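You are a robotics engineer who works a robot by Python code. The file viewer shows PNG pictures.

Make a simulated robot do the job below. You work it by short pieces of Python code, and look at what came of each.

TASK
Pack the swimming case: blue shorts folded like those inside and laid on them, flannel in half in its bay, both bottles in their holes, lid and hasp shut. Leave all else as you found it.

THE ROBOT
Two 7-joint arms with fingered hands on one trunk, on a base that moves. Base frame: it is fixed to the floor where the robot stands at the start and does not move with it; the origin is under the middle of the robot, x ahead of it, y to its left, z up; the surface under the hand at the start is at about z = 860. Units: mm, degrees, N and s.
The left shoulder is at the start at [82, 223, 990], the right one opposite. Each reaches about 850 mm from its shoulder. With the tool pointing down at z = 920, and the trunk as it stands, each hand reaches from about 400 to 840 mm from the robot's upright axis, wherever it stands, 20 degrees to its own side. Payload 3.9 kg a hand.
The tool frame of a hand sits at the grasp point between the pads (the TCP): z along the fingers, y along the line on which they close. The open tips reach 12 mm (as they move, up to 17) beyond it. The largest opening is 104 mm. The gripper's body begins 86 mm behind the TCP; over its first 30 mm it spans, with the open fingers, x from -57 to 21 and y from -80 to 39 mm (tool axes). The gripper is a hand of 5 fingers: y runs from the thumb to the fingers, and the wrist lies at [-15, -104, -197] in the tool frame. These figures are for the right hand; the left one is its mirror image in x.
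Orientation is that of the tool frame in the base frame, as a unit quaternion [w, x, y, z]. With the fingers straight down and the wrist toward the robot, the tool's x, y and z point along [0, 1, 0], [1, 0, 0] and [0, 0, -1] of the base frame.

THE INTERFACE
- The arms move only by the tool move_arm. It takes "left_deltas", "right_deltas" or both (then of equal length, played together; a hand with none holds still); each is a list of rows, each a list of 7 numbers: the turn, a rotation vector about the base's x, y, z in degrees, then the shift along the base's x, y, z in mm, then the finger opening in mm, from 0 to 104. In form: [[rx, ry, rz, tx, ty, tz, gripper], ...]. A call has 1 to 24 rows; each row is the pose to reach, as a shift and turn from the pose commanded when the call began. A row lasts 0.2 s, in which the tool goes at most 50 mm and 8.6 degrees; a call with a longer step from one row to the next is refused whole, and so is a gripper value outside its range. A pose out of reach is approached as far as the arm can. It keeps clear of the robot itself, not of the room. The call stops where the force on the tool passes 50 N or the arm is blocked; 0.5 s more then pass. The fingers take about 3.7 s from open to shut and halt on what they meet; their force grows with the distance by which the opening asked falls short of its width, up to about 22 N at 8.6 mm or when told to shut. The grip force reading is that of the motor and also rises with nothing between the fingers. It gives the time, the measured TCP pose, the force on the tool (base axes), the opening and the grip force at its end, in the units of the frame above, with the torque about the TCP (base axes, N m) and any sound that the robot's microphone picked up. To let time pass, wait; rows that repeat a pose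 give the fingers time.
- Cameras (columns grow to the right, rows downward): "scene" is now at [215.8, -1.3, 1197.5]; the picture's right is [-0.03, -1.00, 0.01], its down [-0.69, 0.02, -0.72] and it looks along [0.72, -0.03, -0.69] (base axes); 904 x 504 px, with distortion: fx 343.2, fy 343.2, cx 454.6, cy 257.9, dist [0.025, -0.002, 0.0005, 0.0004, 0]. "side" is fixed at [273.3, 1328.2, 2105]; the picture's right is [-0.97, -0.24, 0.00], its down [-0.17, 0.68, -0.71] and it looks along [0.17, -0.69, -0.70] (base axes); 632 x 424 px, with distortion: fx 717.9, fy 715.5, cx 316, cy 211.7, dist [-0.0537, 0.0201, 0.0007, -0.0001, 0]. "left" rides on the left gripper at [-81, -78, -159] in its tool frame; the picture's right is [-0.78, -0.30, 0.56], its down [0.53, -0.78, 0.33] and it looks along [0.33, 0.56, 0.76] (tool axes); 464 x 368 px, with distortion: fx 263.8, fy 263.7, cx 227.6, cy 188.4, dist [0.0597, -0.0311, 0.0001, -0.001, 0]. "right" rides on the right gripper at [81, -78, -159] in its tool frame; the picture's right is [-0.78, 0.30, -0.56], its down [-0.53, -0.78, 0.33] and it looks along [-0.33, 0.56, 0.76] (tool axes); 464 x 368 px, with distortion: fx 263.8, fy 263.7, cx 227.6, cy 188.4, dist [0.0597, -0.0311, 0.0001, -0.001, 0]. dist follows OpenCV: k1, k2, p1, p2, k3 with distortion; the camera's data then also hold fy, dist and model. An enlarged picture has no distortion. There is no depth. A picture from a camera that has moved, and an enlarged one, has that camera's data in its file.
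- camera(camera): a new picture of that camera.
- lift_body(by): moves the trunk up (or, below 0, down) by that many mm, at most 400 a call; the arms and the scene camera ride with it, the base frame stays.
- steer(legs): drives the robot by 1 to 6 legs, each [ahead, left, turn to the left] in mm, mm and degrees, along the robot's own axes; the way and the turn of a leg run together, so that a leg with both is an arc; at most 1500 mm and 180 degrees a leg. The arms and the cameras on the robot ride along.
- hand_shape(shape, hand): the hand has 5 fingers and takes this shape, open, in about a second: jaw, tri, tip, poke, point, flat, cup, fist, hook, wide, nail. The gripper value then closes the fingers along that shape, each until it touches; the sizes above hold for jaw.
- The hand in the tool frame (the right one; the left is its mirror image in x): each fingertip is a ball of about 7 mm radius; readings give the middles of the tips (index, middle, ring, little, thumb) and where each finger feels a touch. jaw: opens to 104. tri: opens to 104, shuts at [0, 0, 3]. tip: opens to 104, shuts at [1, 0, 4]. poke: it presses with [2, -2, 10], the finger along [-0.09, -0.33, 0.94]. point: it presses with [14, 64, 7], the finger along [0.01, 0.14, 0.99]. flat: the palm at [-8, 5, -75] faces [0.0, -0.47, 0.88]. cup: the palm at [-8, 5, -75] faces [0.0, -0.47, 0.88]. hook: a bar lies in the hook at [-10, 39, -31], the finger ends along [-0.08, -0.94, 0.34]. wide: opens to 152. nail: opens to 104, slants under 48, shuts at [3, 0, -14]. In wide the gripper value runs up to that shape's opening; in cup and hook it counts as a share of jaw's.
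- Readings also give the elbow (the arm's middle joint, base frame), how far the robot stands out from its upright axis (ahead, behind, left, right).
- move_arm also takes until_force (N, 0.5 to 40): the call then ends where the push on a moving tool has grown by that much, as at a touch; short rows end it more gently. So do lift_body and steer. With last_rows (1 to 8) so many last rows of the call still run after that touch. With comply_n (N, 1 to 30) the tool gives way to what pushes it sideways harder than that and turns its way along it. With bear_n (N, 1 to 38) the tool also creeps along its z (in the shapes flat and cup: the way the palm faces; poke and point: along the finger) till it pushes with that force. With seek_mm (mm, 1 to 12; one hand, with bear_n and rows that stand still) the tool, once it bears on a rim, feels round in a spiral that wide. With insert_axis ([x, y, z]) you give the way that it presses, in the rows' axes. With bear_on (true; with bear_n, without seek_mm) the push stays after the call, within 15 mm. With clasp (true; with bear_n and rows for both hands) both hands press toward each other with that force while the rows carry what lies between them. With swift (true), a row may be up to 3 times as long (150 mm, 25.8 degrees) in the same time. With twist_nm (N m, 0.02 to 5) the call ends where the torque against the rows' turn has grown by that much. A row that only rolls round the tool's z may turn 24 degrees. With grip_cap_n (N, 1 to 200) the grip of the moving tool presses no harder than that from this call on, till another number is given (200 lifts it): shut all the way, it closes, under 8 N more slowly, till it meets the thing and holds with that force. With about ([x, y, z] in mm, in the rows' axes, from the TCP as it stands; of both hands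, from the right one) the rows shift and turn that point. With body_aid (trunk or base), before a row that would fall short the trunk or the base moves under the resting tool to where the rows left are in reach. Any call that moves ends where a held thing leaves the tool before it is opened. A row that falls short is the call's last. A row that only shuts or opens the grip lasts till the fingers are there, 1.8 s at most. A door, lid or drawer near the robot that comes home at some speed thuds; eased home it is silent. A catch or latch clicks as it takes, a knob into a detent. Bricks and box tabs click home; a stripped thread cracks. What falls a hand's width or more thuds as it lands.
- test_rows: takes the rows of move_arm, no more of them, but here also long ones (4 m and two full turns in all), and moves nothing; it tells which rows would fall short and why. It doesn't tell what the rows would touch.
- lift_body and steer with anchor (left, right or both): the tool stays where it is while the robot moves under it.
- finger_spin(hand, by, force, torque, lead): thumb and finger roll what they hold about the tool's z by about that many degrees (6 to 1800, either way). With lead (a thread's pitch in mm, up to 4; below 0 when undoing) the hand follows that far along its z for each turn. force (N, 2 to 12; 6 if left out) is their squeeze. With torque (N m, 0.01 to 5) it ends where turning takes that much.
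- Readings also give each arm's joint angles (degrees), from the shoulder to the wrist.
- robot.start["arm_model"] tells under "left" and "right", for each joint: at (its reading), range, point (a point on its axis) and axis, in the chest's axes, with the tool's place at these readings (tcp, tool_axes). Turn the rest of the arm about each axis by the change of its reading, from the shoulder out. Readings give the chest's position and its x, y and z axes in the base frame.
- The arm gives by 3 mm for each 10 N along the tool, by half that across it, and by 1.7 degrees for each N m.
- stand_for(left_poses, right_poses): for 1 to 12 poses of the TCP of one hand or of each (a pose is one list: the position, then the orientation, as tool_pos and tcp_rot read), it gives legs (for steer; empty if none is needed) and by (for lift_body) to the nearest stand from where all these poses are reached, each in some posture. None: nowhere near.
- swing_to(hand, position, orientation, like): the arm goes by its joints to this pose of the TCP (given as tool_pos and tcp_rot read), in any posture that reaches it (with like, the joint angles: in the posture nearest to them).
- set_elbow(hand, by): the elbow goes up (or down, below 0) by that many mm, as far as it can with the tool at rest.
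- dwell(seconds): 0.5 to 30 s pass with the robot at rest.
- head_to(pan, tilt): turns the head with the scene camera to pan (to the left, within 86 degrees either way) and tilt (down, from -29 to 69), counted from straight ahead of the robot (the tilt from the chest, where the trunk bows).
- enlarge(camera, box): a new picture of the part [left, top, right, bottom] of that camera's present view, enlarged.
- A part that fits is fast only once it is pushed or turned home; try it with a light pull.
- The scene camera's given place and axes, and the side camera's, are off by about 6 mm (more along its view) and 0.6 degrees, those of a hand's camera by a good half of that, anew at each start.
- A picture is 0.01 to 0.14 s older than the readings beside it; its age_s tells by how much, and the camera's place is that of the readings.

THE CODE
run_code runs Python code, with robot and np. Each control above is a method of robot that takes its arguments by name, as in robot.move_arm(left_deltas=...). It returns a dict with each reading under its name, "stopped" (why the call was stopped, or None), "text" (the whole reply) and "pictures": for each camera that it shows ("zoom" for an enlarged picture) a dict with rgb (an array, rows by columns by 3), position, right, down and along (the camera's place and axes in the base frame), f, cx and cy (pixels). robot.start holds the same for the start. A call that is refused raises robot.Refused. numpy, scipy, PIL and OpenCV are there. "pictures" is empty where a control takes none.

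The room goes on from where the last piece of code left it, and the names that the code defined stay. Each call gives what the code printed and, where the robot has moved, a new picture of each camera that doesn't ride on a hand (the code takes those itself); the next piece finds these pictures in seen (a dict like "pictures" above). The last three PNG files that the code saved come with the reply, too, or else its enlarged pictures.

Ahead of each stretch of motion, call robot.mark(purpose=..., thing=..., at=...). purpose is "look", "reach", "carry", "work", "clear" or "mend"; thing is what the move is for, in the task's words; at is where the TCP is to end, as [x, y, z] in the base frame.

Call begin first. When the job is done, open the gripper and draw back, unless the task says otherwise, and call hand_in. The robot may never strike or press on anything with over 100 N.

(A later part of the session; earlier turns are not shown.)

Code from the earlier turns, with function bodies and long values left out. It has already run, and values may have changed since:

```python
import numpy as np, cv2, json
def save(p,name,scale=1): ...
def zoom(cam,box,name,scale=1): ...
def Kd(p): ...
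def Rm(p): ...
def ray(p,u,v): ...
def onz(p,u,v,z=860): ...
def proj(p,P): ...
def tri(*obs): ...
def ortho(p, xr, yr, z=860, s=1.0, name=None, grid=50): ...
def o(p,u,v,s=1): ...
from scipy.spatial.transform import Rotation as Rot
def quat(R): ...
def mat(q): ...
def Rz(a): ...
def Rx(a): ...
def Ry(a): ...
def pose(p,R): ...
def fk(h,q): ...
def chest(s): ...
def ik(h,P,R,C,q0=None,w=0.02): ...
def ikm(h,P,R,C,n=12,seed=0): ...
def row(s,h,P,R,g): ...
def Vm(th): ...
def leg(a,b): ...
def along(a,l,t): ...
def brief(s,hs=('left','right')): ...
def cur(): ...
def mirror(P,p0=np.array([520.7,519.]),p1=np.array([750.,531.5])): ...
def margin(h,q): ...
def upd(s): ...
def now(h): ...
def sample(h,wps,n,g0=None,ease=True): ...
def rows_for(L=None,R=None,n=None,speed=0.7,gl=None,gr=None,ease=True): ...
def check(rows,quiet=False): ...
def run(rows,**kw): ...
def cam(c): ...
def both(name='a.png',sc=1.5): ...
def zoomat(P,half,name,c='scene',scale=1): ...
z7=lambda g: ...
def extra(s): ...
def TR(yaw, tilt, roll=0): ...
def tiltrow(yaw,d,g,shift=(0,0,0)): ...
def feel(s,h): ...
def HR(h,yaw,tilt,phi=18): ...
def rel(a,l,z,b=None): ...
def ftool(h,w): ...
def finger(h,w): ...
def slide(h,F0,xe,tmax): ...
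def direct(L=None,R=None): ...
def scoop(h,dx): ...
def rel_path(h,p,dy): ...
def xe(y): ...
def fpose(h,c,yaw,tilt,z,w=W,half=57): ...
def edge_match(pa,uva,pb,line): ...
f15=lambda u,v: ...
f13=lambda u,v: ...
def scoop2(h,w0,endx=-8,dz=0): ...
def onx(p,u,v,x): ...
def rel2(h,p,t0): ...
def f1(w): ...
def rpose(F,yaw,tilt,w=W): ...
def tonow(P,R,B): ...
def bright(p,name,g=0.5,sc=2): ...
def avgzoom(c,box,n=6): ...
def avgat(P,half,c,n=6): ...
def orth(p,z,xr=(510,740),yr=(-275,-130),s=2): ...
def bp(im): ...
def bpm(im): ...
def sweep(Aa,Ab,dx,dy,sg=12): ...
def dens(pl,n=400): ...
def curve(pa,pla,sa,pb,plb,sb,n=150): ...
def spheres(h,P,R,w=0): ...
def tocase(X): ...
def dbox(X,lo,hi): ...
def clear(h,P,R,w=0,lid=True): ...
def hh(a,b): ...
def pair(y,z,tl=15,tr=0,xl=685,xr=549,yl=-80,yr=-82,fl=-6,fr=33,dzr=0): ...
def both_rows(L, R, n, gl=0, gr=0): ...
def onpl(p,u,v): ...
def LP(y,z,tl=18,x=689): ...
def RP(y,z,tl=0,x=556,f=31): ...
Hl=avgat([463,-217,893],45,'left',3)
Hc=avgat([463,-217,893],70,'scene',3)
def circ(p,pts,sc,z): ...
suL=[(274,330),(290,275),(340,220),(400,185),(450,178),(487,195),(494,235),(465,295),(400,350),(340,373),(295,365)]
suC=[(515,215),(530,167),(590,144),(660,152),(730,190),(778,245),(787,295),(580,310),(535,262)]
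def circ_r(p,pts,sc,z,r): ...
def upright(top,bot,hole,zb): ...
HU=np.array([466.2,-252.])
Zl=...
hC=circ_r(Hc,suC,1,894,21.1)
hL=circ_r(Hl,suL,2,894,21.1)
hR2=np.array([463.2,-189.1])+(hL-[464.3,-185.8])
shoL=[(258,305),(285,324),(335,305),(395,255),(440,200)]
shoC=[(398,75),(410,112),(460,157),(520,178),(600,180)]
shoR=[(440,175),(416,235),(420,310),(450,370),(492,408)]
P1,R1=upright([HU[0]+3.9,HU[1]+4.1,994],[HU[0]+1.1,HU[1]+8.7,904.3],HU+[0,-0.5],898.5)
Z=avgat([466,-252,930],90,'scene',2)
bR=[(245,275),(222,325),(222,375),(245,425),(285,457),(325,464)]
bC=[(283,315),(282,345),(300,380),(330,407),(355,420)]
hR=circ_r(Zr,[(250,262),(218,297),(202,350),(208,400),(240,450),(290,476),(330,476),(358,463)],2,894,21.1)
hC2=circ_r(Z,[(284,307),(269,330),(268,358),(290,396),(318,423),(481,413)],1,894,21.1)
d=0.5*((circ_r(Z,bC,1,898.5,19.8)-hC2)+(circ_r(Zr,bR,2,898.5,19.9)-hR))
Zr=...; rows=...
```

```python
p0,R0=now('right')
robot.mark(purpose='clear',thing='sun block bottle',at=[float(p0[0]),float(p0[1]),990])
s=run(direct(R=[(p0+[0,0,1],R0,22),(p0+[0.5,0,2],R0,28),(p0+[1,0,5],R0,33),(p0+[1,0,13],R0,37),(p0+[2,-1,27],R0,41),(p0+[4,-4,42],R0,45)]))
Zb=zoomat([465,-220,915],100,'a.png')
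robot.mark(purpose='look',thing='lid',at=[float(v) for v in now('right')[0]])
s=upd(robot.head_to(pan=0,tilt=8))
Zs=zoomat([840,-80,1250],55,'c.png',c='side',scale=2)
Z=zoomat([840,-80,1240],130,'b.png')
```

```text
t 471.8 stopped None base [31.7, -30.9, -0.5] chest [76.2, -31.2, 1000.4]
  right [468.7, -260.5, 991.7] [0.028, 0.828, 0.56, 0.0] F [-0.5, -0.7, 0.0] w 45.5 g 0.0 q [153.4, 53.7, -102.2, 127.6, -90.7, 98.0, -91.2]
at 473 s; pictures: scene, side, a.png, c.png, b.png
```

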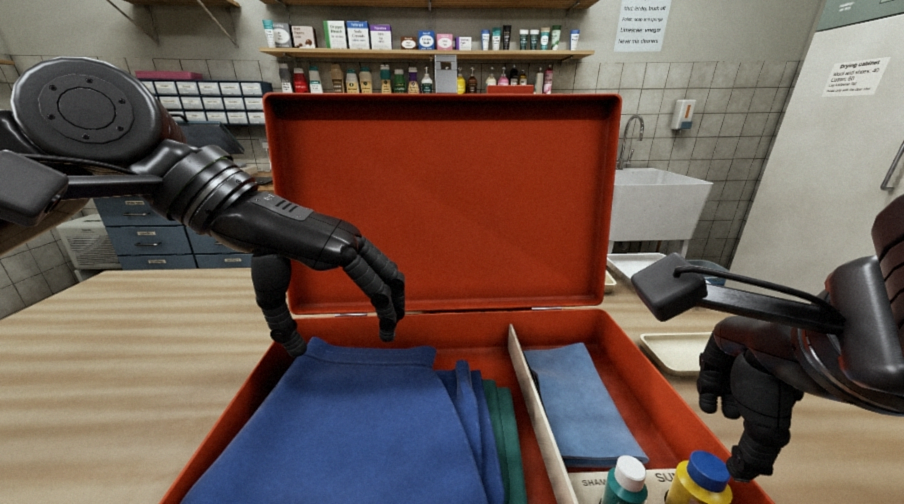

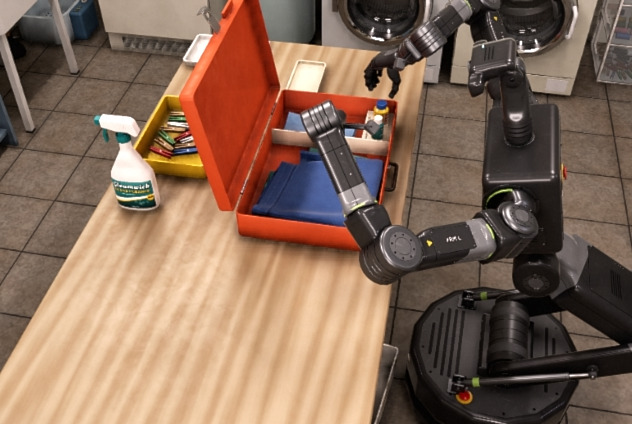

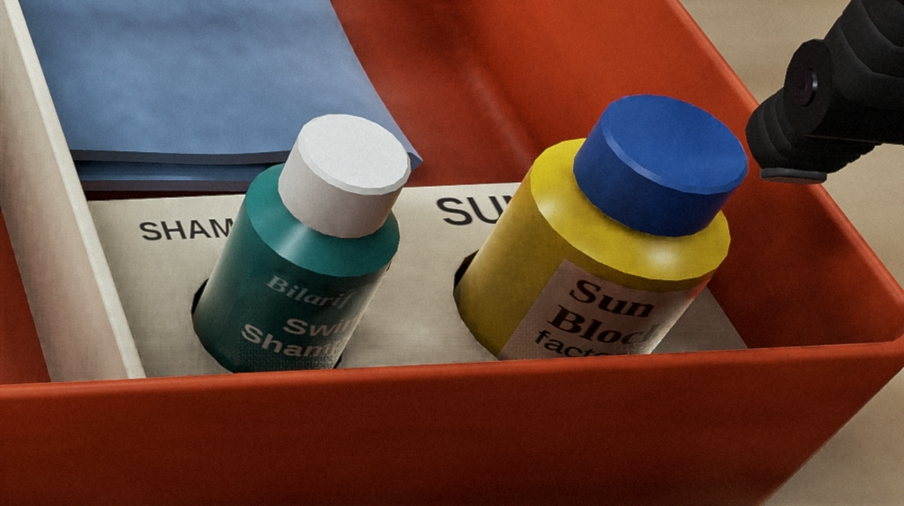

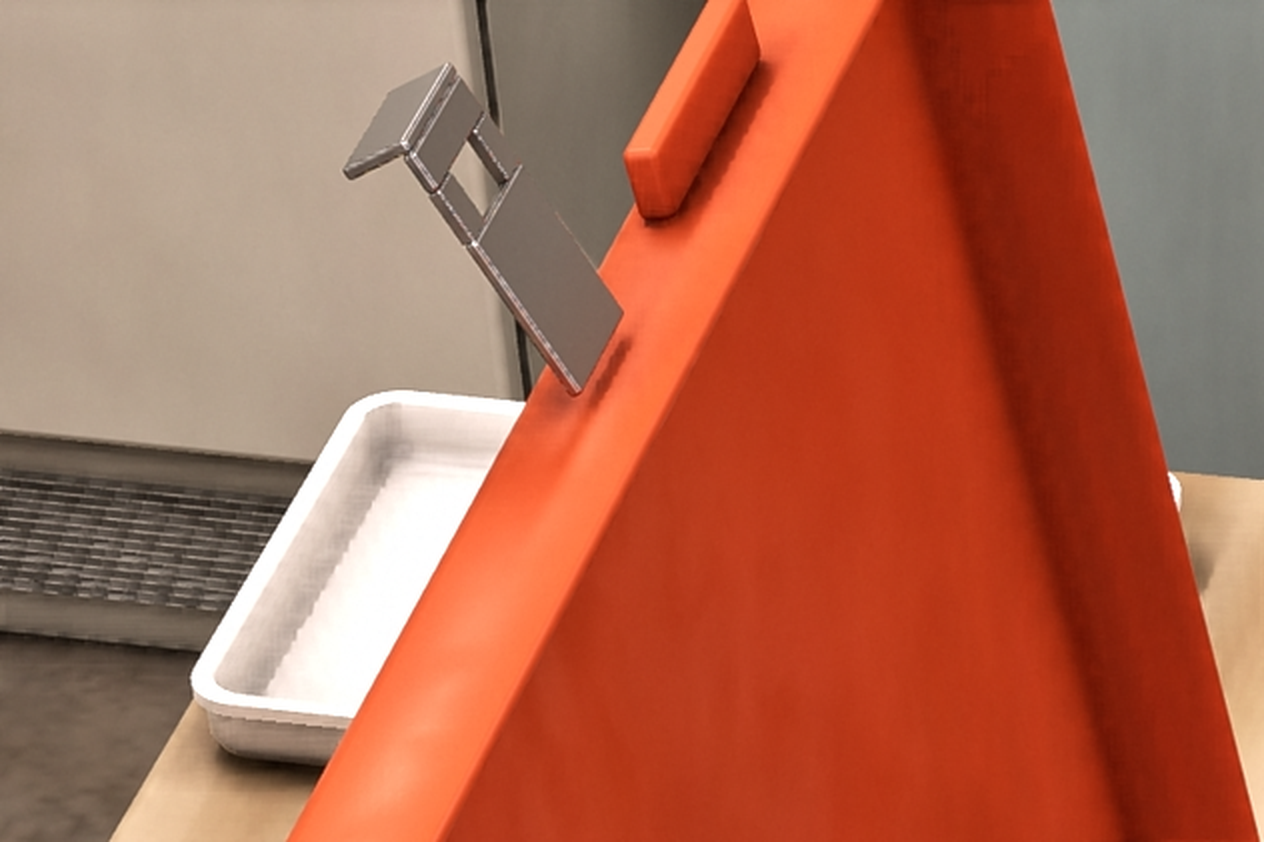

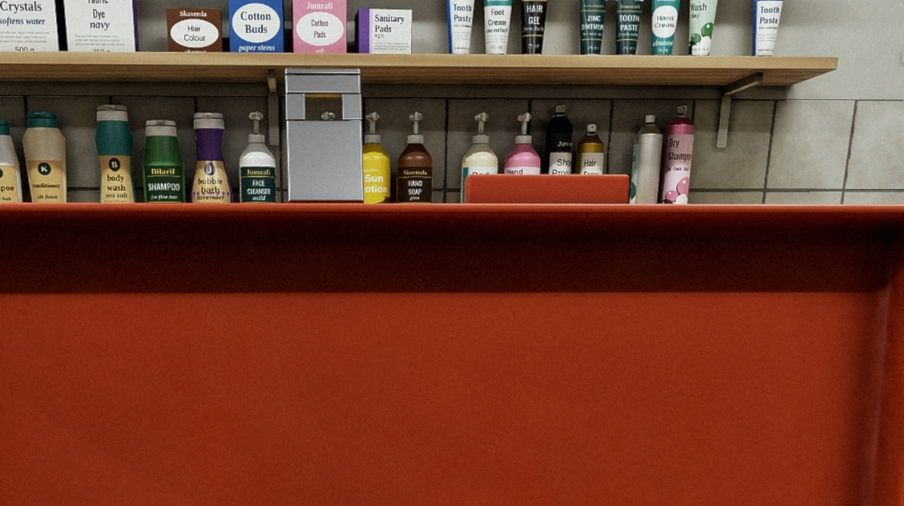

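```python
P=cam('scene')
pts={'hasp bend L':[(Z,285,69),o(Zs,405,147,2)],'hasp bend R':[(Z,360,69),o(Zs,448,66,2)],'hasp win L lo':[(Z,286,120),o(Zs,472,243,2)],'hasp win L hi':[(Z,286,94),o(Zs,435,192,2)],
'tab top L':[(Z,467,175),o(Zs,655,155,2)]}
for k,v in pts.items(): print(k,tri(*v))
Z1=zoomat([825,225,1245],40,'a.png'); Z2=zoomat([850,-280,1245],40,'b.png')
Zs2=zoomat([800,200,1100],90,'c.png',c='side',scale=2)
```

```text
hasp bend L (array([ 856.8,   -5.3, 1314.4]), [0.7, 0.7])
hasp bend R (array([ 859.7,  -37.6, 1314.5]), [0.4, 0.4])
hasp win L lo (array([ 845.7,   -6. , 1294.2]), [1.2, 1.2])
hasp win L hi (array([ 852. ,   -5.9, 1304.6]), [1.0, 1.0])
tab top L (array([ 836.9,  -84.2, 1272.4]), [1.2, 1.2])
at 473 s; pictures: a.png, b.png, c.png
```

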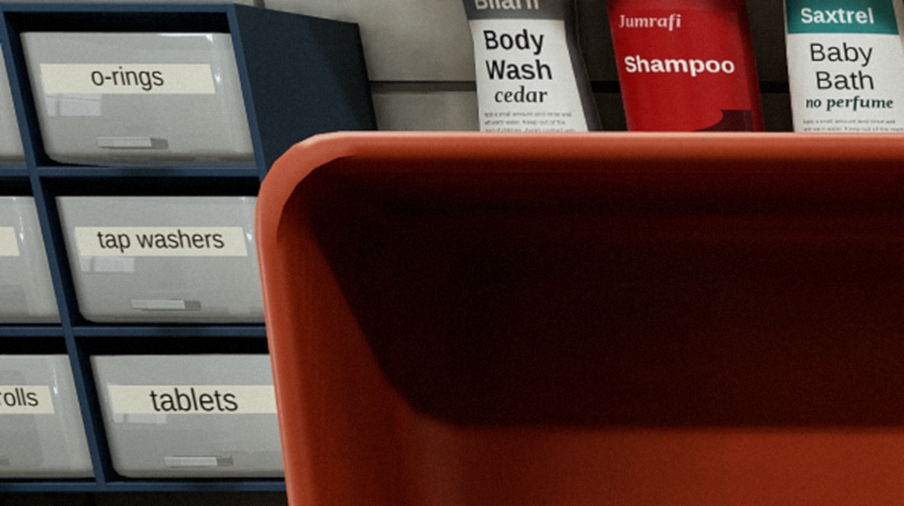

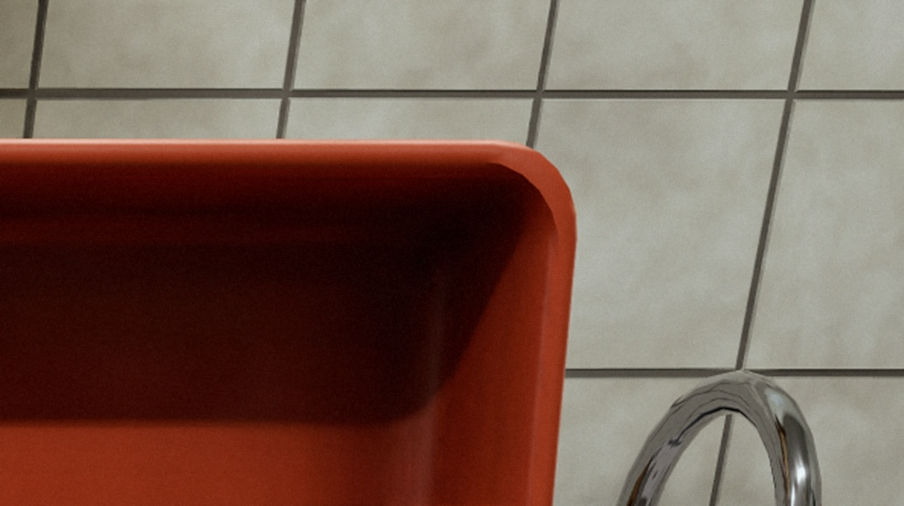

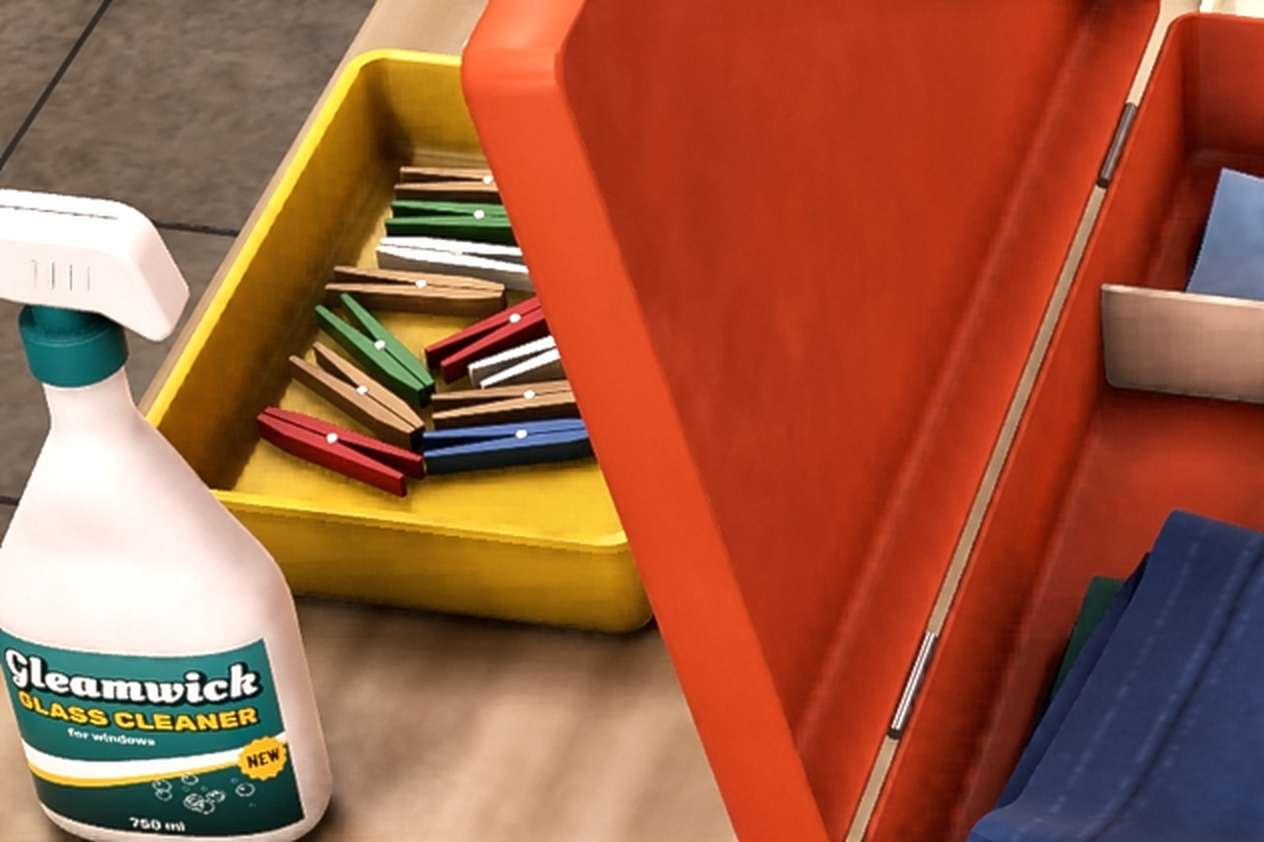

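```python
print('TL rim',tri((Z1,278,152),o(Zs2,556,70,2)))
Zh1=zoomat([745,100,935],60,'a.png'); Zh2=zoomat([755,-200,935],60,'b.png')
Zst=zoomat([413,-40,915],45,'c.png',c='side',scale=2)
```

```text
TL rim (array([ 795.8,  230.5, 1257.3]), [1.3, 1.3])
at 473 s; pictures: a.png, b.png, c.png
```

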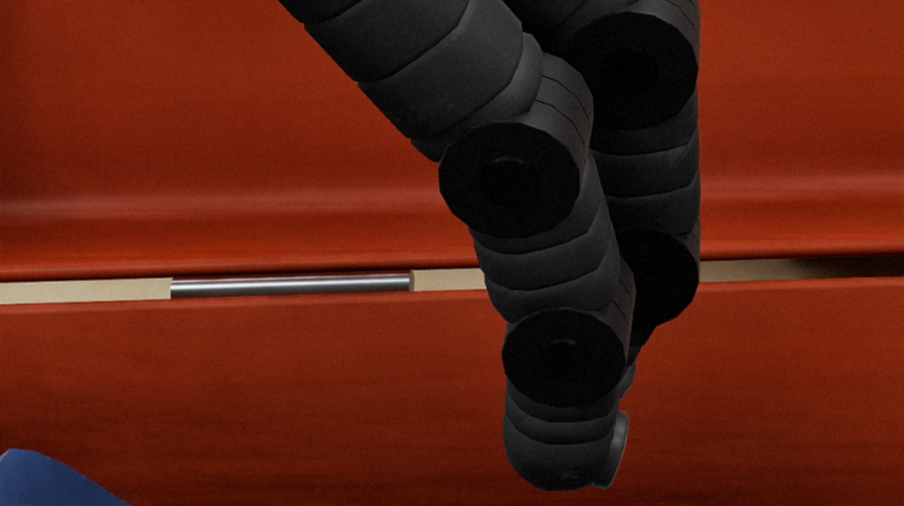

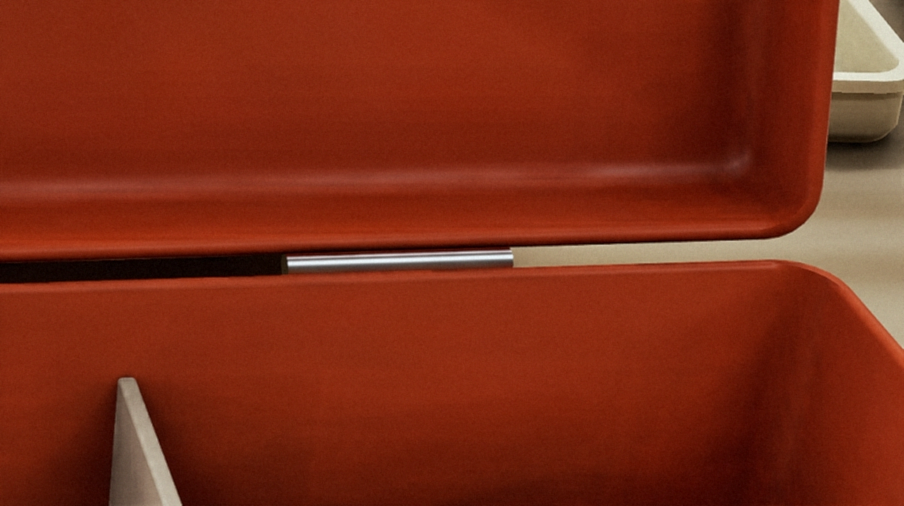

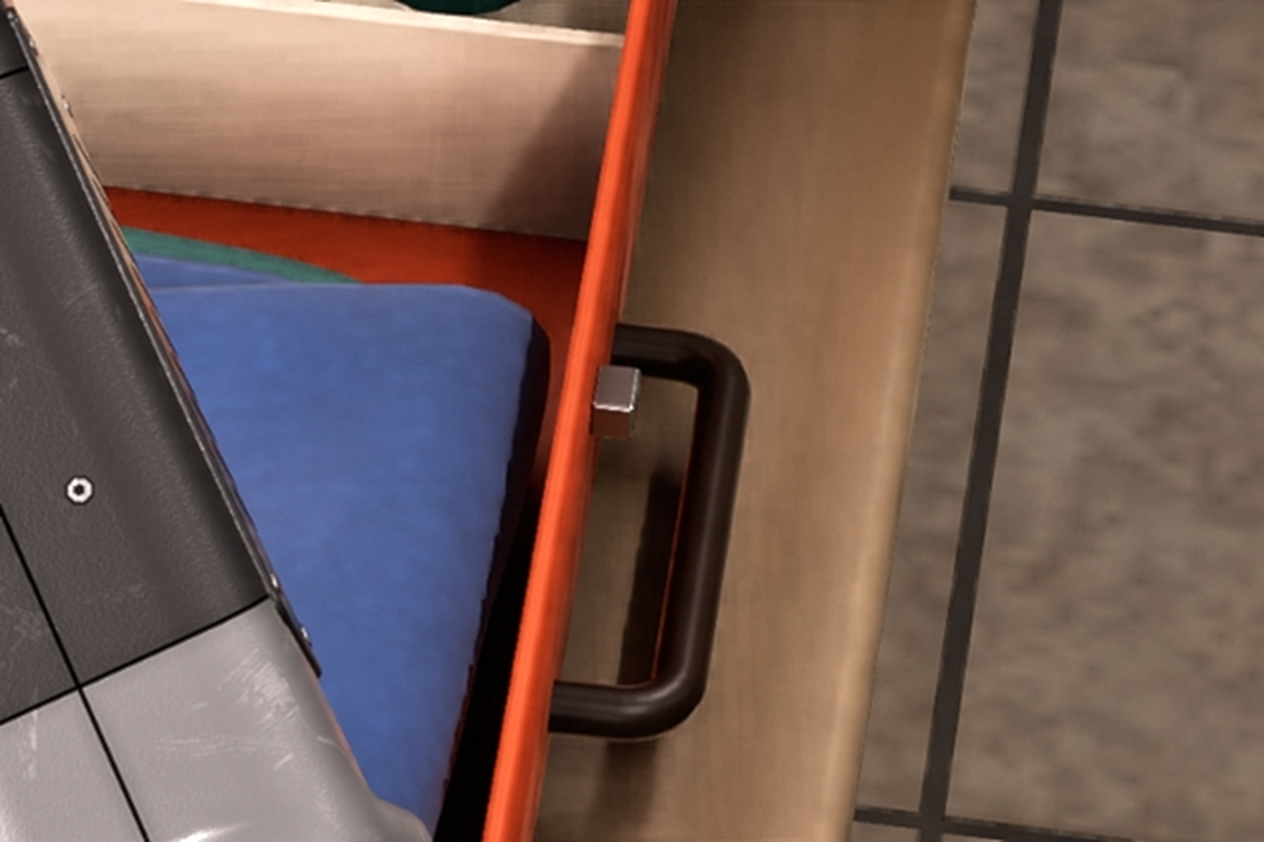

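```python
hs=[tri((Zh1,172,288),o(Zs2,895,733,2)),tri((Zh1,412,281),o(Zs2,932,635,2)),tri((Zh2,284,265),o(Zs2,1102,183,2)),tri((Zh2,513,257),o(Zs2,1130,104,2))]
for h in hs: print(h)
print('div corner (true 739,-128,911)',tri((Zh2,126,378),o(Zs2,1104,288,2)))
Hh=np.array([h[0] for h in hs]); Hm=Hh.mean(0); ax=Hh[0]-Hh[3]; ax[2]=0; ax/=np.linalg.norm(ax); fw=np.array([ax[1],-ax[0],0]); print(Hm,ax,np.degrees(np.arctan2(fw[1],fw[0])))
def lc(X): d=np.array(X)-Hm; return np.array([d@fw,d@ax,d[2]])
TL=lc([795.8,230.5,1257.3]); print('TL',TL,'angle from closed',90+np.degrees(np.arctan2(TL[0],TL[2])),'r',np.hypot(TL[0],TL[2]))
def ony(p,u,v,yc):
    o_,r=ray(p,u,v); return lc(o_+r*(yc-(o_-Hm)@ax)/(r@ax))
hy=lc([856.8,-5.3,1314.4])[1]; ty=lc([836.9,-84.2,1272.4])[1]; ly=TL[1]+4
a0=np.arctan2(TL[0],TL[2])
def lid(v): return np.array([v[0]*np.sin(a0)+v[2]*np.cos(a0),v[1],v[0]*np.cos(a0)-v[2]*np.sin(a0)]).round(1) # along lid, across, above rim plane
for k,(u,v) in {'hasp base':(578,393),'win lo':(472,243),'win hi':(435,192),'bend':(405,147),'tip':(346,172)}.items(): print(k,lid(ony(*o(Zs,u,v,2),hy)))
for k,(u,v) in {'tab top front':(655,155),'tab top back':(625,155),'tab base front':(675,217),'tab base back':(645,220)}.items(): print(k,lid(ony(*o(Zs,u,v,2),ty)))
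for k,(u,v) in {'side rim':(700,480),'side rim2':(826,840),'side back':(590,445),'side back2':(733,840),'corner back':(463,85),'corner rim':(560,90)}.items(): print(k,lid(ony(*o(Zs2,u,v,2),ly)))
print('tab right end',lc(onx(Z,628,175,840)) if 'onx' in globals() else '')
```

```text
(array([738.6, 156.9, 936. ]), [4.0, 4.0])
(array([741.3, 106.2, 936.2]), [4.3, 4.3])
(array([ 759. , -165.1,  933.6]), [3.8, 3.8])
(array([ 762.7, -217.5,  933.6]), [4.1, 4.1])
div corner (true 739,-128,911) (array([ 748.7, -129.6,  910.9]), [3.6, 3.6])
[750.4   -29.875 934.85 ] [-0.06423671  0.99793469  0.        ] 3.6830285289253717
TL [ 62.03186952 256.92089792 322.45      ] angle from closed 100.88934029347956 r 328.3625364373557
hasp base [338.4  17.7  14.3]
win lo [372.4  17.7  26.4]
win hi [383.8  17.7  30.6]
bend [393.7  17.7  33.8]
tip [389.7  17.7  47.5]
tab top front [348.3 -59.8  17. ]
tab top back [348.9 -59.8  23.4]
tab base front [334.3 -59.8  16.7]
tab base back [334.3 -59.8  23.3]
side rim [179.  260.9  -1. ]
side rim2 [ 24.9 260.9   0.6]
side back [194.5 260.9  31. ]
side back2 [ 25.7 260.9  33.5]
corner back [329.3 260.9  28. ]
corner rim [325.6 260.9  -1.5]
tab right end [  81.4544133  -129.42466604  336.75      ]
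at 473 s; pictures: none, as the robot has not moved
```

```python
HM=np.array([743.,-30,934.5]); CY=2.9; FW=Rz(CY)@[1,0,0]; AX=Rz(CY)@[0,1,0]
def lidax(th):
    t=np.radians(th); return -np.cos(t)*FW+np.sin(t)*np.array([0,0,1.]), np.sin(t)*FW+np.cos(t)*np.array([0,0,1.])
def LW(th,a,b,c): ea,ec=lidax(th); return HM+a*ea+b*AX+c*ec
def tabpose(th,relang,phi=0,a=340,b=-100,c=20): 
    R=HR('left',CY,90-th+relang,phi); return LW(th,a,b,c)-R@[0,0,3.5],R
c0,Rc=chest(s)
print(s['trunk travel left (down, up)'])
for h,dx,dy in ((260,0,0),(200,20,-80),(260,20,-80),(260,-180,0),(120,-200,0),(260,-120,-80)):
    C2=(c0+[dx,dy,h],Rc); q=np.array([120,20,-70,60,90,-60,50.]); print('lift',h,'shift',dx,dy)
    for th,ra in ((102,55),(94,28),(85,4),(70,3),(55,0),(40,-4),(20,-10),(0,-14)):
        P_,R_=tabpose(th,ra); q,e,a,pts=ik('left',P_,R_,C2,q)
        print('   ',th,P_.round(),q.round().astype(int),round(e,1),round(a,1),'elbow',pts[3].round(),'wrist',pts[5].round())
```

```text
[-124.0, 267.0]
lift 260 shift 0 0
    102 [ 836. -125. 1265.] [ 119  -11 -101   41   33  -56   81] 0.0 0.0 elbow [ 423.  105. 1325.] wrist [ 624. -121. 1339.]
    94 [ 790. -128. 1275.] [122 -13 -89  37  52 -66  60] 0.0 0.0 elbow [ 414.   96. 1347.] wrist [ 614. -122. 1413.]
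    85 [ 738. -130. 1278.] [125 -14 -82  33  63 -79  52] 0.0 0.0 elbow [ 406.   88. 1362.] wrist [ 603. -122. 1457.]
    70 [ 649. -135. 1264.] [124   0 -86  81  49 -90  82] 0.0 0.0 elbow [ 423.  167. 1362.] wrist [ 476. -129. 1405.]
    55 [ 568. -139. 1227.] [ 123   -1  -91  104   38 -105  101] 0.0 0.0 elbow [ 425.  162. 1354.] wrist [ 369. -134. 1329.]
    40 [ 498. -143. 1171.] [ 132  -13 -108  116   42 -113  130] 0.0 0.0 elbow [ 396.   94. 1390.] wrist [ 283. -138. 1233.]
    20 [ 433. -146. 1071.] [ 128  -21 -122  123   35 -113  146] 33.0 15.9 elbow [ 394.   56. 1359.] wrist [ 250. -101. 1143.]
    0 [ 405. -147.  955.] [  45   -5 -110   86  -81 -113   90] 0.0 0.0 elbow [271. 141. 967.] wrist [ 188. -143.  902.]
lift 200 shift 20 -80
    102 [ 836. -125. 1265.] [123   5 -93  62  32 -62  76] 0.0 0.0 elbow [ 447.  120. 1293.] wrist [ 624. -121. 1339.]
    94 [ 790. -128. 1275.] [126   3 -84  55  53 -74  58] 0.0 0.0 elbow [ 439.  105. 1315.] wrist [ 614. -122. 1413.]
    85 [ 738. -130. 1278.] [129   1 -78  51  65 -86  51] 0.0 0.0 elbow [ 432.   93. 1330.] wrist [ 603. -122. 1457.]
    70 [ 649. -135. 1264.] [128  12 -79  92  54 -95  77] 0.0 0.0 elbow [ 431.  160. 1324.] wrist [ 476. -129. 1405.]
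    55 [ 568. -139. 1227.] [ 127   13  -83  117   44 -108   96] 0.0 0.0 elbow [ 433.  162. 1319.] wrist [ 369. -134. 1329.]
    40 [ 498. -143. 1171.] [ 142    1 -103  132   49 -113  130] 0.0 0.0 elbow [ 398.   96. 1387.] wrist [ 283. -138. 1233.]
    20 [ 433. -146. 1071.] [ 149  -21 -118  139   56 -113  163] 24.4 10.6 elbow [ 354.  -25. 1394.] wrist [ 231. -123. 1135.]
    0 [ 405. -147.  955.] [ 128  -21 -135  134   33 -113  160] 68.7 33.6 elbow [ 415.  -22. 1299.] wrist [ 260. -101. 1052.]
lift 260 shift 20 -80
    102 [ 836. -125. 1265.] [117   7 -93  67  24 -64  81] 0.0 0.0 elbow [ 456.  130. 1318.] wrist [ 624. -121. 1339.]
    94 [ 790. -128. 1275.] [120   6 -85  64  47 -74  65] 0.0 0.0 elbow [ 450.  123. 1342.] wrist [ 614. -122. 1413.]
    85 [ 738. -130. 1278.] [122   5 -79  62  60 -85  58] 0.0 0.0 elbow [ 446.  116. 1356.] wrist [ 603. -122. 1457.]
    70 [ 649. -135. 1264.] [121  14 -81  98  48 -95  82] 0.0 0.0 elbow [ 444.  167. 1347.] wrist [ 476. -129. 1405.]
    55 [ 568. -139. 1227.] [ 119   12  -87  121   36 -110   99] 0.0 0.0 elbow [ 448.  158. 1335.] wrist [ 369. -134. 1329.]
    40 [ 498. -143. 1171.] [ 140   -6 -113  133   46 -113  141] 0.0 0.0 elbow [ 404.   56. 1431.] wrist [ 283. -138. 1233.]
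    20 [ 433. -146. 1071.] [ 137  -21 -126  136   47 -113  163] 33.8 15.7 elbow [ 393.  -24. 1404.] wrist [ 248. -117. 1155.]
    0 [ 405. -147.  955.] [ 113  -21 -145  124   21 -113  157] 71.4 35.7 elbow [ 435.  -19. 1280.] wrist [ 271. -103. 1039.]
lift 260 shift -180 0
    102 [ 836. -125. 1265.] [109 -18 -85   7  13 -22  77] 109.8 11.7 elbow [ 238.   66. 1276.] wrist [ 517.  -48. 1298.]
    94 [ 790. -128. 1275.] [113 -20 -68   7  31 -33  48] 89.1 16.3 elbow [ 232.   62. 1303.] wrist [ 507.  -57. 1350.]
    85 [ 738. -130. 1278.] [117 -21 -55   7  33 -47  37] 73.5 18.1 elbow [ 226.   58. 1325.] wrist [ 495.  -64. 1393.]
    70 [ 649. -135. 1264.] [120 -21 -89  17  55 -56  51] 9.1 2.5 elbow [ 222.   53. 1330.] wrist [ 464. -117. 1397.]
    55 [ 568. -139. 1227.] [118  -4 -95  67  34 -74  85] 0.0 0.0 elbow [ 251.  145. 1326.] wrist [ 369. -134. 1329.]
    40 [ 498. -143. 1171.] [ 114   -2 -103   88   17  -90  103] 0.0 0.0 elbow [ 258.  156. 1299.] wrist [ 283. -138. 1233.]
    20 [ 433. -146. 1071.] [ 102   -9 -119   93   -2 -108  118] 0.0 0.0 elbow [ 254.  119. 1227.] wrist [ 209. -142. 1080.]
    0 [ 405. -147.  955.] [  77  -15 -131   68  -29 -113  124] 0.0 0.0 elbow [ 205.   90. 1095.] wrist [ 188. -143.  902.]
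lift 120 shift -200 0
    102 [ 836. -125. 1265.] [117 -17 -71   7  12 -22  64] 142.7 16.5 elbow [ 212.   73. 1185.] wrist [ 487.  -35. 1253.]
    94 [ 790. -128. 1275.] [121 -18 -51   7  21 -33  41] 123.8 23.1 elbow [ 204.   70. 1210.] wrist [ 471.  -41. 1301.]
    85 [ 738. -130. 1278.] [125 -19 -41   7  25 -47  34] 107.5 26.4 elbow [ 195.   68. 1231.] wrist [ 453.  -46. 1342.]
    70 [ 649. -135. 1264.] [130 -21 -88  10  64 -53  42] 40.5 10.8 elbow [ 183.   53. 1241.] wrist [ 424.  -89. 1358.]
    55 [ 568. -139. 1227.] [133 -11 -95  44  53 -67  68] 0.0 0.0 elbow [ 195.  104. 1258.] wrist [ 369. -134. 1329.]
    40 [ 498. -143. 1171.] [ 131   -3 -101   80   35  -81   95] 0.0 0.0 elbow [ 207.  154. 1256.] wrist [ 283. -138. 1233.]
    20 [ 433. -146. 1071.] [ 124   -7 -113   98   15 -102  116] 0.0 0.0 elbow [ 222.  131. 1210.] wrist [ 209. -142. 1080.]
    0 [ 405. -147.  955.] [  93   -8 -118   89  -28 -113  109] 0.0 0.0 elbow [ 228.  125. 1037.] wrist [ 188. -143.  902.]
lift 260 shift -120 -80
    102 [ 836. -125. 1265.] [111 -15 -89   7  29 -26  64] 35.7 5.0 elbow [ 303.    2. 1287.] wrist [ 587.  -97. 1320.]
    94 [ 790. -128. 1275.] [116 -16 -68   7  40 -43  37] 29.2 6.8 elbow [ 296.    0. 1322.] wrist [ 574. -101. 1387.]
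    85 [ 738. -130. 1278.] [120 -17 -58   7  43 -60  29] 25.4 7.3 elbow [ 2.890e+02 -1.000e+00  1.345e+03] wrist [ 561. -104. 1432.]
    70 [ 649. -135. 1264.] [108   2 -64  63  30 -82  55] 0.0 0.0 elbow [ 321.  101. 1281.] wrist [ 476. -129. 1405.]
    55 [ 568. -139. 1227.] [100  10 -70  96  15 -93  71] 0.0 0.0 elbow [ 320.  148. 1230.] wrist [ 369. -134. 1329.]
    40 [ 498. -143. 1171.] [  92   12  -82  113   -4 -103   82] 0.0 0.0 elbow [ 312.  159. 1185.] wrist [ 283. -138. 1233.]
    20 [ 433. -146. 1071.] [  82   10 -104  115  -33 -113   93] 0.0 0.0 elbow [ 293.  146. 1120.] wrist [ 209. -142. 1080.]
    0 [ 405. -147.  955.] [  64    6 -115   90  -61 -113  106] 0.0 0.0 elbow [ 238.  126. 1032.] wrist [ 188. -143.  902.]
at 473 s; pictures: none, as the robot has not moved
```

```python
def fpose(th,relang,a,c,w,b=-98):
    R=HR('left',CY,90-th+relang,0); return (LW(th,a,b,c)-R@np.array([2.5,w/2+7,4.]),R,w)
pre=fpose(102,52,378,25,72); print(pre[0])
robot.mark(purpose='reach',thing='lid',at=[float(v) for v in fpose(102,50,340,36,72)[0]])
s=upd(robot.lift_body(by=260)); brief(s); print(s['chest axes'])
pl,Rl=now('left'); pr,Rr=now('right')
L=[([640,-20,1325],HR('left',-40,26,0),70),([740,-108,1300],HR('left',-5,38,0),72),pre]
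R=[(pr+[-15,-80,5],TR(-20,2),55),(pr+[-40,-180,5],TR(-16,0),66),(pr+[-48,-215,0],TR(-15,0),70)]
Lw,Rw=both_rows(L,R,16,gl=s['left_width'],gr=s['right_width'])
rows=direct(Lw,Rw)
print([hh(x,y) for x,y in zip(Lw,Rw)])
def lidgap(P_,R_,w,th):
    X,r=spheres('left',P_,R_,w); ea,ec=lidax(th); Y=np.stack([(X-HM)@ea,(X-HM)@AX,(X-HM)@ec],1)
    B={'wall':((325,-255,0),(330,255,34)),'panel':((0,-255,30),(330,255,34)),'tab':((330,-130,17),(346,-60,23.5)),'hasp':((332,-16,12),(395,19,48))}
    return {k:round(float((dbox(Y,*v)-r).min()),1) for k,v in B.items()}
print([min(lidgap(*x,102).values()) for x in Lw])
if check(rows):
    s=run(rows)
    La=cam('left'); save(La,'a.png',2)
    Zs=zoomat([830,-110,1275],40,'c.png',c='side',scale=2)
    Z=zoomat([835,-110,1265],70,'b.png')
```

```text
[ 815.53135216 -126.95458985 1274.46631136]
t 476.8 stopped None base [31.7, -30.9, -0.5] chest [3.7, -31.1, 1268.8]
  left [524.2, 68.6, 1309.5] [0.086, 0.995, 0.043, 0.003] F [-0.1, 0.4, -0.4] w 66.2 g 0.1 q [88.5, 26.5, -40.6, 73.3, 102.7, -97.9, -31.2]
  right [469.0, -260.6, 1250.7] [0.029, 0.828, 0.559, 0.001] F [-0.3, -0.5, -0.2] w 45.5 g 0.1 q [111.1, 50.1, -80.5, 117.2, -107.0, 105.7, -99.1]
[[1.0, -0.0046, -0.0023], [0.0046, 1.0, 0.0004], [0.0023, -0.0004, 1.0]]
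[187, 193, 201, 212, 225, 222, 212, 202, 191, 185, 185, 194, 210, 235, 259, 274]
[233.2, 223.3, 211.9, 199.2, 185.8, 171.9, 157.0, 141.5, 125.8, 110.3, 95.7, 81.8, 68.2, 49.0, 29.8, 23.4]
TEST: left hand would fall short: row 16 (row 16: joint 2 at its end (1 is at the shoulder); short by 23.0 mm and 2.0 degrees; no clear posture reaches the last pose from here; it does with the base 100.0 mm ahead and 0.0 to the left; with body_aid the robot looks for a place from which the rows are in reach)
left fingertips at the last pose, as now bent (base frame): [[850.0, -131.0, 1298.0], [849.0, -114.0, 1298.0], [845.0, -97.0, 1301.0], [838.0, -83.0, 1311.0], [785.0, -128.0, 1245.0]]
right fingertips at the last pose, as now bent (base frame): [[452.0, -477.0, 1248.0], [447.0, -494.0, 1248.0], [443.0, -510.0, 1252.0], [441.0, -524.0, 1264.0], [391.0, -467.0, 1249.0]]
at 477 s; pictures: scene, side
```

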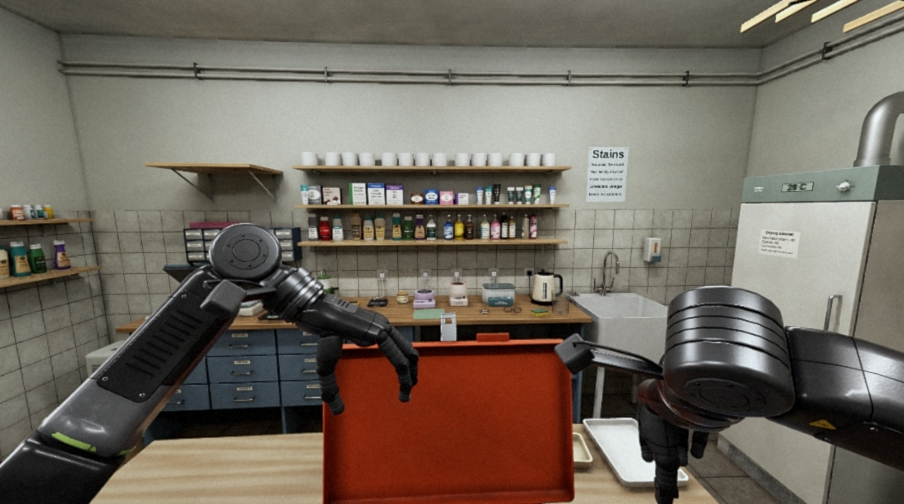

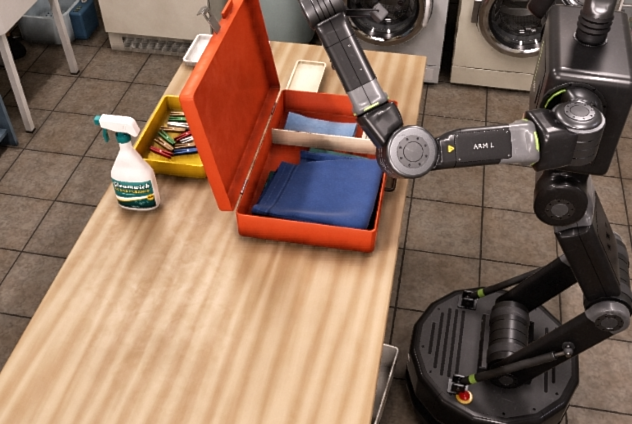

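```python
c0,Rc=chest(s); b0=np.array(s['robot x, y, heading'])
q=np.array([100,26,-70,73,80,-80,40.])
for B,ths in (([60,-230],((102,50),(94,28),(85,4),(70,3),(55,0),(40,-4))),([-140,-230],((62,0),(55,0),(40,-4),(20,-10),(0,-14))),([-190,-230],((55,0),(40,-4),(20,-10),(0,-14)))):
    C2=(c0+[B[0]-b0[0],B[1]-b0[1],0],Rc); print(B)
    for th,ra in ths:
        P_,R_=tabpose(th,ra); q,e,a,pts=ik('left',P_,R_,C2,q)
        print('   ',th,P_.round(),q.round().astype(int),round(e,1),round(a,1),'elbow',pts[3].round(),'wrist',pts[5].round())
```

```text
[60, -230]
    102 [ 836. -125. 1266.] [ 95  15 -81  55  29 -50  61] 0.0 0.0 elbow [ 392.   56. 1300.] wrist [ 632. -121. 1357.]
    94 [ 790. -128. 1275.] [ 99  16 -77  57  45 -64  49] 0.0 0.0 elbow [ 388.   59. 1324.] wrist [ 614. -122. 1413.]
    85 [ 738. -130. 1278.] [102  15 -74  56  57 -79  43] 0.0 0.0 elbow [ 385.   55. 1342.] wrist [ 603. -122. 1457.]
    70 [ 649. -135. 1264.] [ 97  30 -74  98  42 -86  66] 0.0 0.0 elbow [ 363.  136. 1309.] wrist [ 476. -129. 1405.]
    55 [ 568. -139. 1227.] [ 91  35 -78 125  25 -96  82] 0.0 0.0 elbow [ 351.  164. 1277.] wrist [ 369. -134. 1329.]
    40 [ 498. -143. 1171.] [  82   34  -92  141   -2 -110   92] 0.0 0.0 elbow [ 353.  157. 1232.] wrist [ 283. -138. 1233.]
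[-140, -230]
    62 [ 605. -137. 1247.] [ 92  14 -73  58  34 -61  52] 0.0 0.0 elbow [ 193.   53. 1289.] wrist [ 419. -131. 1372.]
    55 [ 568. -139. 1227.] [ 87  22 -74  78  21 -65  64] 0.0 0.0 elbow [ 183.   95. 1258.] wrist [ 369. -134. 1329.]
    40 [ 498. -143. 1171.] [ 75  30 -77 101  -2 -73  80] 0.0 0.0 elbow [ 158.  135. 1198.] wrist [ 283. -138. 1233.]
    20 [ 433. -146. 1071.] [ 60  32 -89 106 -37 -81  98] 0.0 0.0 elbow [ 123.  145. 1125.] wrist [ 209. -142. 1080.]
    0 [ 405. -147.  955.] [  49   23 -102   82  -65  -91  122] 0.0 0.0 elbow [ 102.   99. 1062.] wrist [ 188. -143.  902.]
[-190, -230]
    55 [ 568. -139. 1227.] [ 87  15 -71  61  22 -56  58] 0.0 0.0 elbow [ 143.   56. 1258.] wrist [ 368. -134. 1329.]
    40 [ 498. -143. 1171.] [ 73  25 -72  88  -3 -65  76] 0.0 0.0 elbow [ 116.  110. 1188.] wrist [ 283. -138. 1233.]
    20 [ 433. -146. 1071.] [ 58  28 -82  96 -38 -71  97] 0.0 0.0 elbow [  76.  128. 1113.] wrist [ 209. -142. 1080.]
    0 [ 405. -147.  955.] [ 48  19 -95  71 -67 -82 126] 0.0 0.0 elbow [  56.   80. 1058.] wrist [ 188. -143.  902.]
at 477 s; pictures: none, as the robot has not moved
```

```python
robot.mark(purpose='reach',thing='lid',at=[float(v) for v in fpose(102,50,340,36,72)[0]])
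s=upd(robot.steer(legs=[leg(s['robot x, y, heading'],[58,-230,0])])); brief(s)
L=[([650,-128,1315],HR('left',-42,25,0),70),([745,-128,1298],HR('left',-6,37,0),72),pre]
rows=rows_for(L=L,n=16)
Lw=[(now('left')[0]+np.array(r[3:6]),Rot.from_rotvec(r[:3],degrees=True).as_matrix()@now('left')[1],r[6]) for r in rows['left_deltas']]
pr,Rr=now('right')
print([hh(x,(pr,Rr)) for x in Lw]); print([min(lidgap(*x,102).values()) for x in Lw])
if check(rows):
    s=run(rows)
    La=cam('left'); save(La,'a.png',2)
    Zs=zoomat([830,-110,1275],40,'c.png',c='side',scale=2)
    Z=zoomat([835,-110,1265],70,'b.png')
```

```text
t 479.0 stopped None base [54.7, -228.0, 0.4] chest [31.1, -231.9, 1268.9]
  left [551.2, -128.9, 1309.4] [0.085, 0.995, 0.048, 0.003] F [-0.2, 0.1, -0.5] w 66.2 g 0.0 q [88.5, 26.4, -40.7, 73.2, 102.7, -97.8, -31.2]
  right [498.9, -457.8, 1251.1] [0.028, 0.826, 0.563, 0.001] F [-0.4, -0.6, -0.2] w 45.5 g 0.1 q [111.2, 50.1, -80.5, 117.0, -107.0, 105.6, -99.2]
[187, 192, 199, 208, 218, 224, 212, 197, 181, 166, 155, 149, 150, 162, 181, 197]
[217.0, 207.5, 196.5, 184.4, 171.5, 158.3, 144.5, 129.9, 117.3, 105.4, 93.0, 79.7, 65.8, 48.9, 29.7, 23.4]
TEST: every row is in reach
left fingertips at the last pose, as now bent (base frame): [[849.0, -129.0, 1298.0], [848.0, -112.0, 1298.0], [844.0, -95.0, 1301.0], [837.0, -81.0, 1311.0], [784.0, -126.0, 1245.0]]
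t 483.4 stopped None base [54.7, -227.8, 0.4] chest [31.3, -230.7, 1269.2]
  left [814.9, -124.7, 1274.0] [0.236, 0.648, 0.681, 0.249] F [-1.0, 1.2, -0.1] w 69.6 g 0.0 q [81.9, 13.2, -54.3, 63.9, 11.7, -58.5, 48.5]
at 483 s; pictures: scene, side, a.png, c.png, b.png
```

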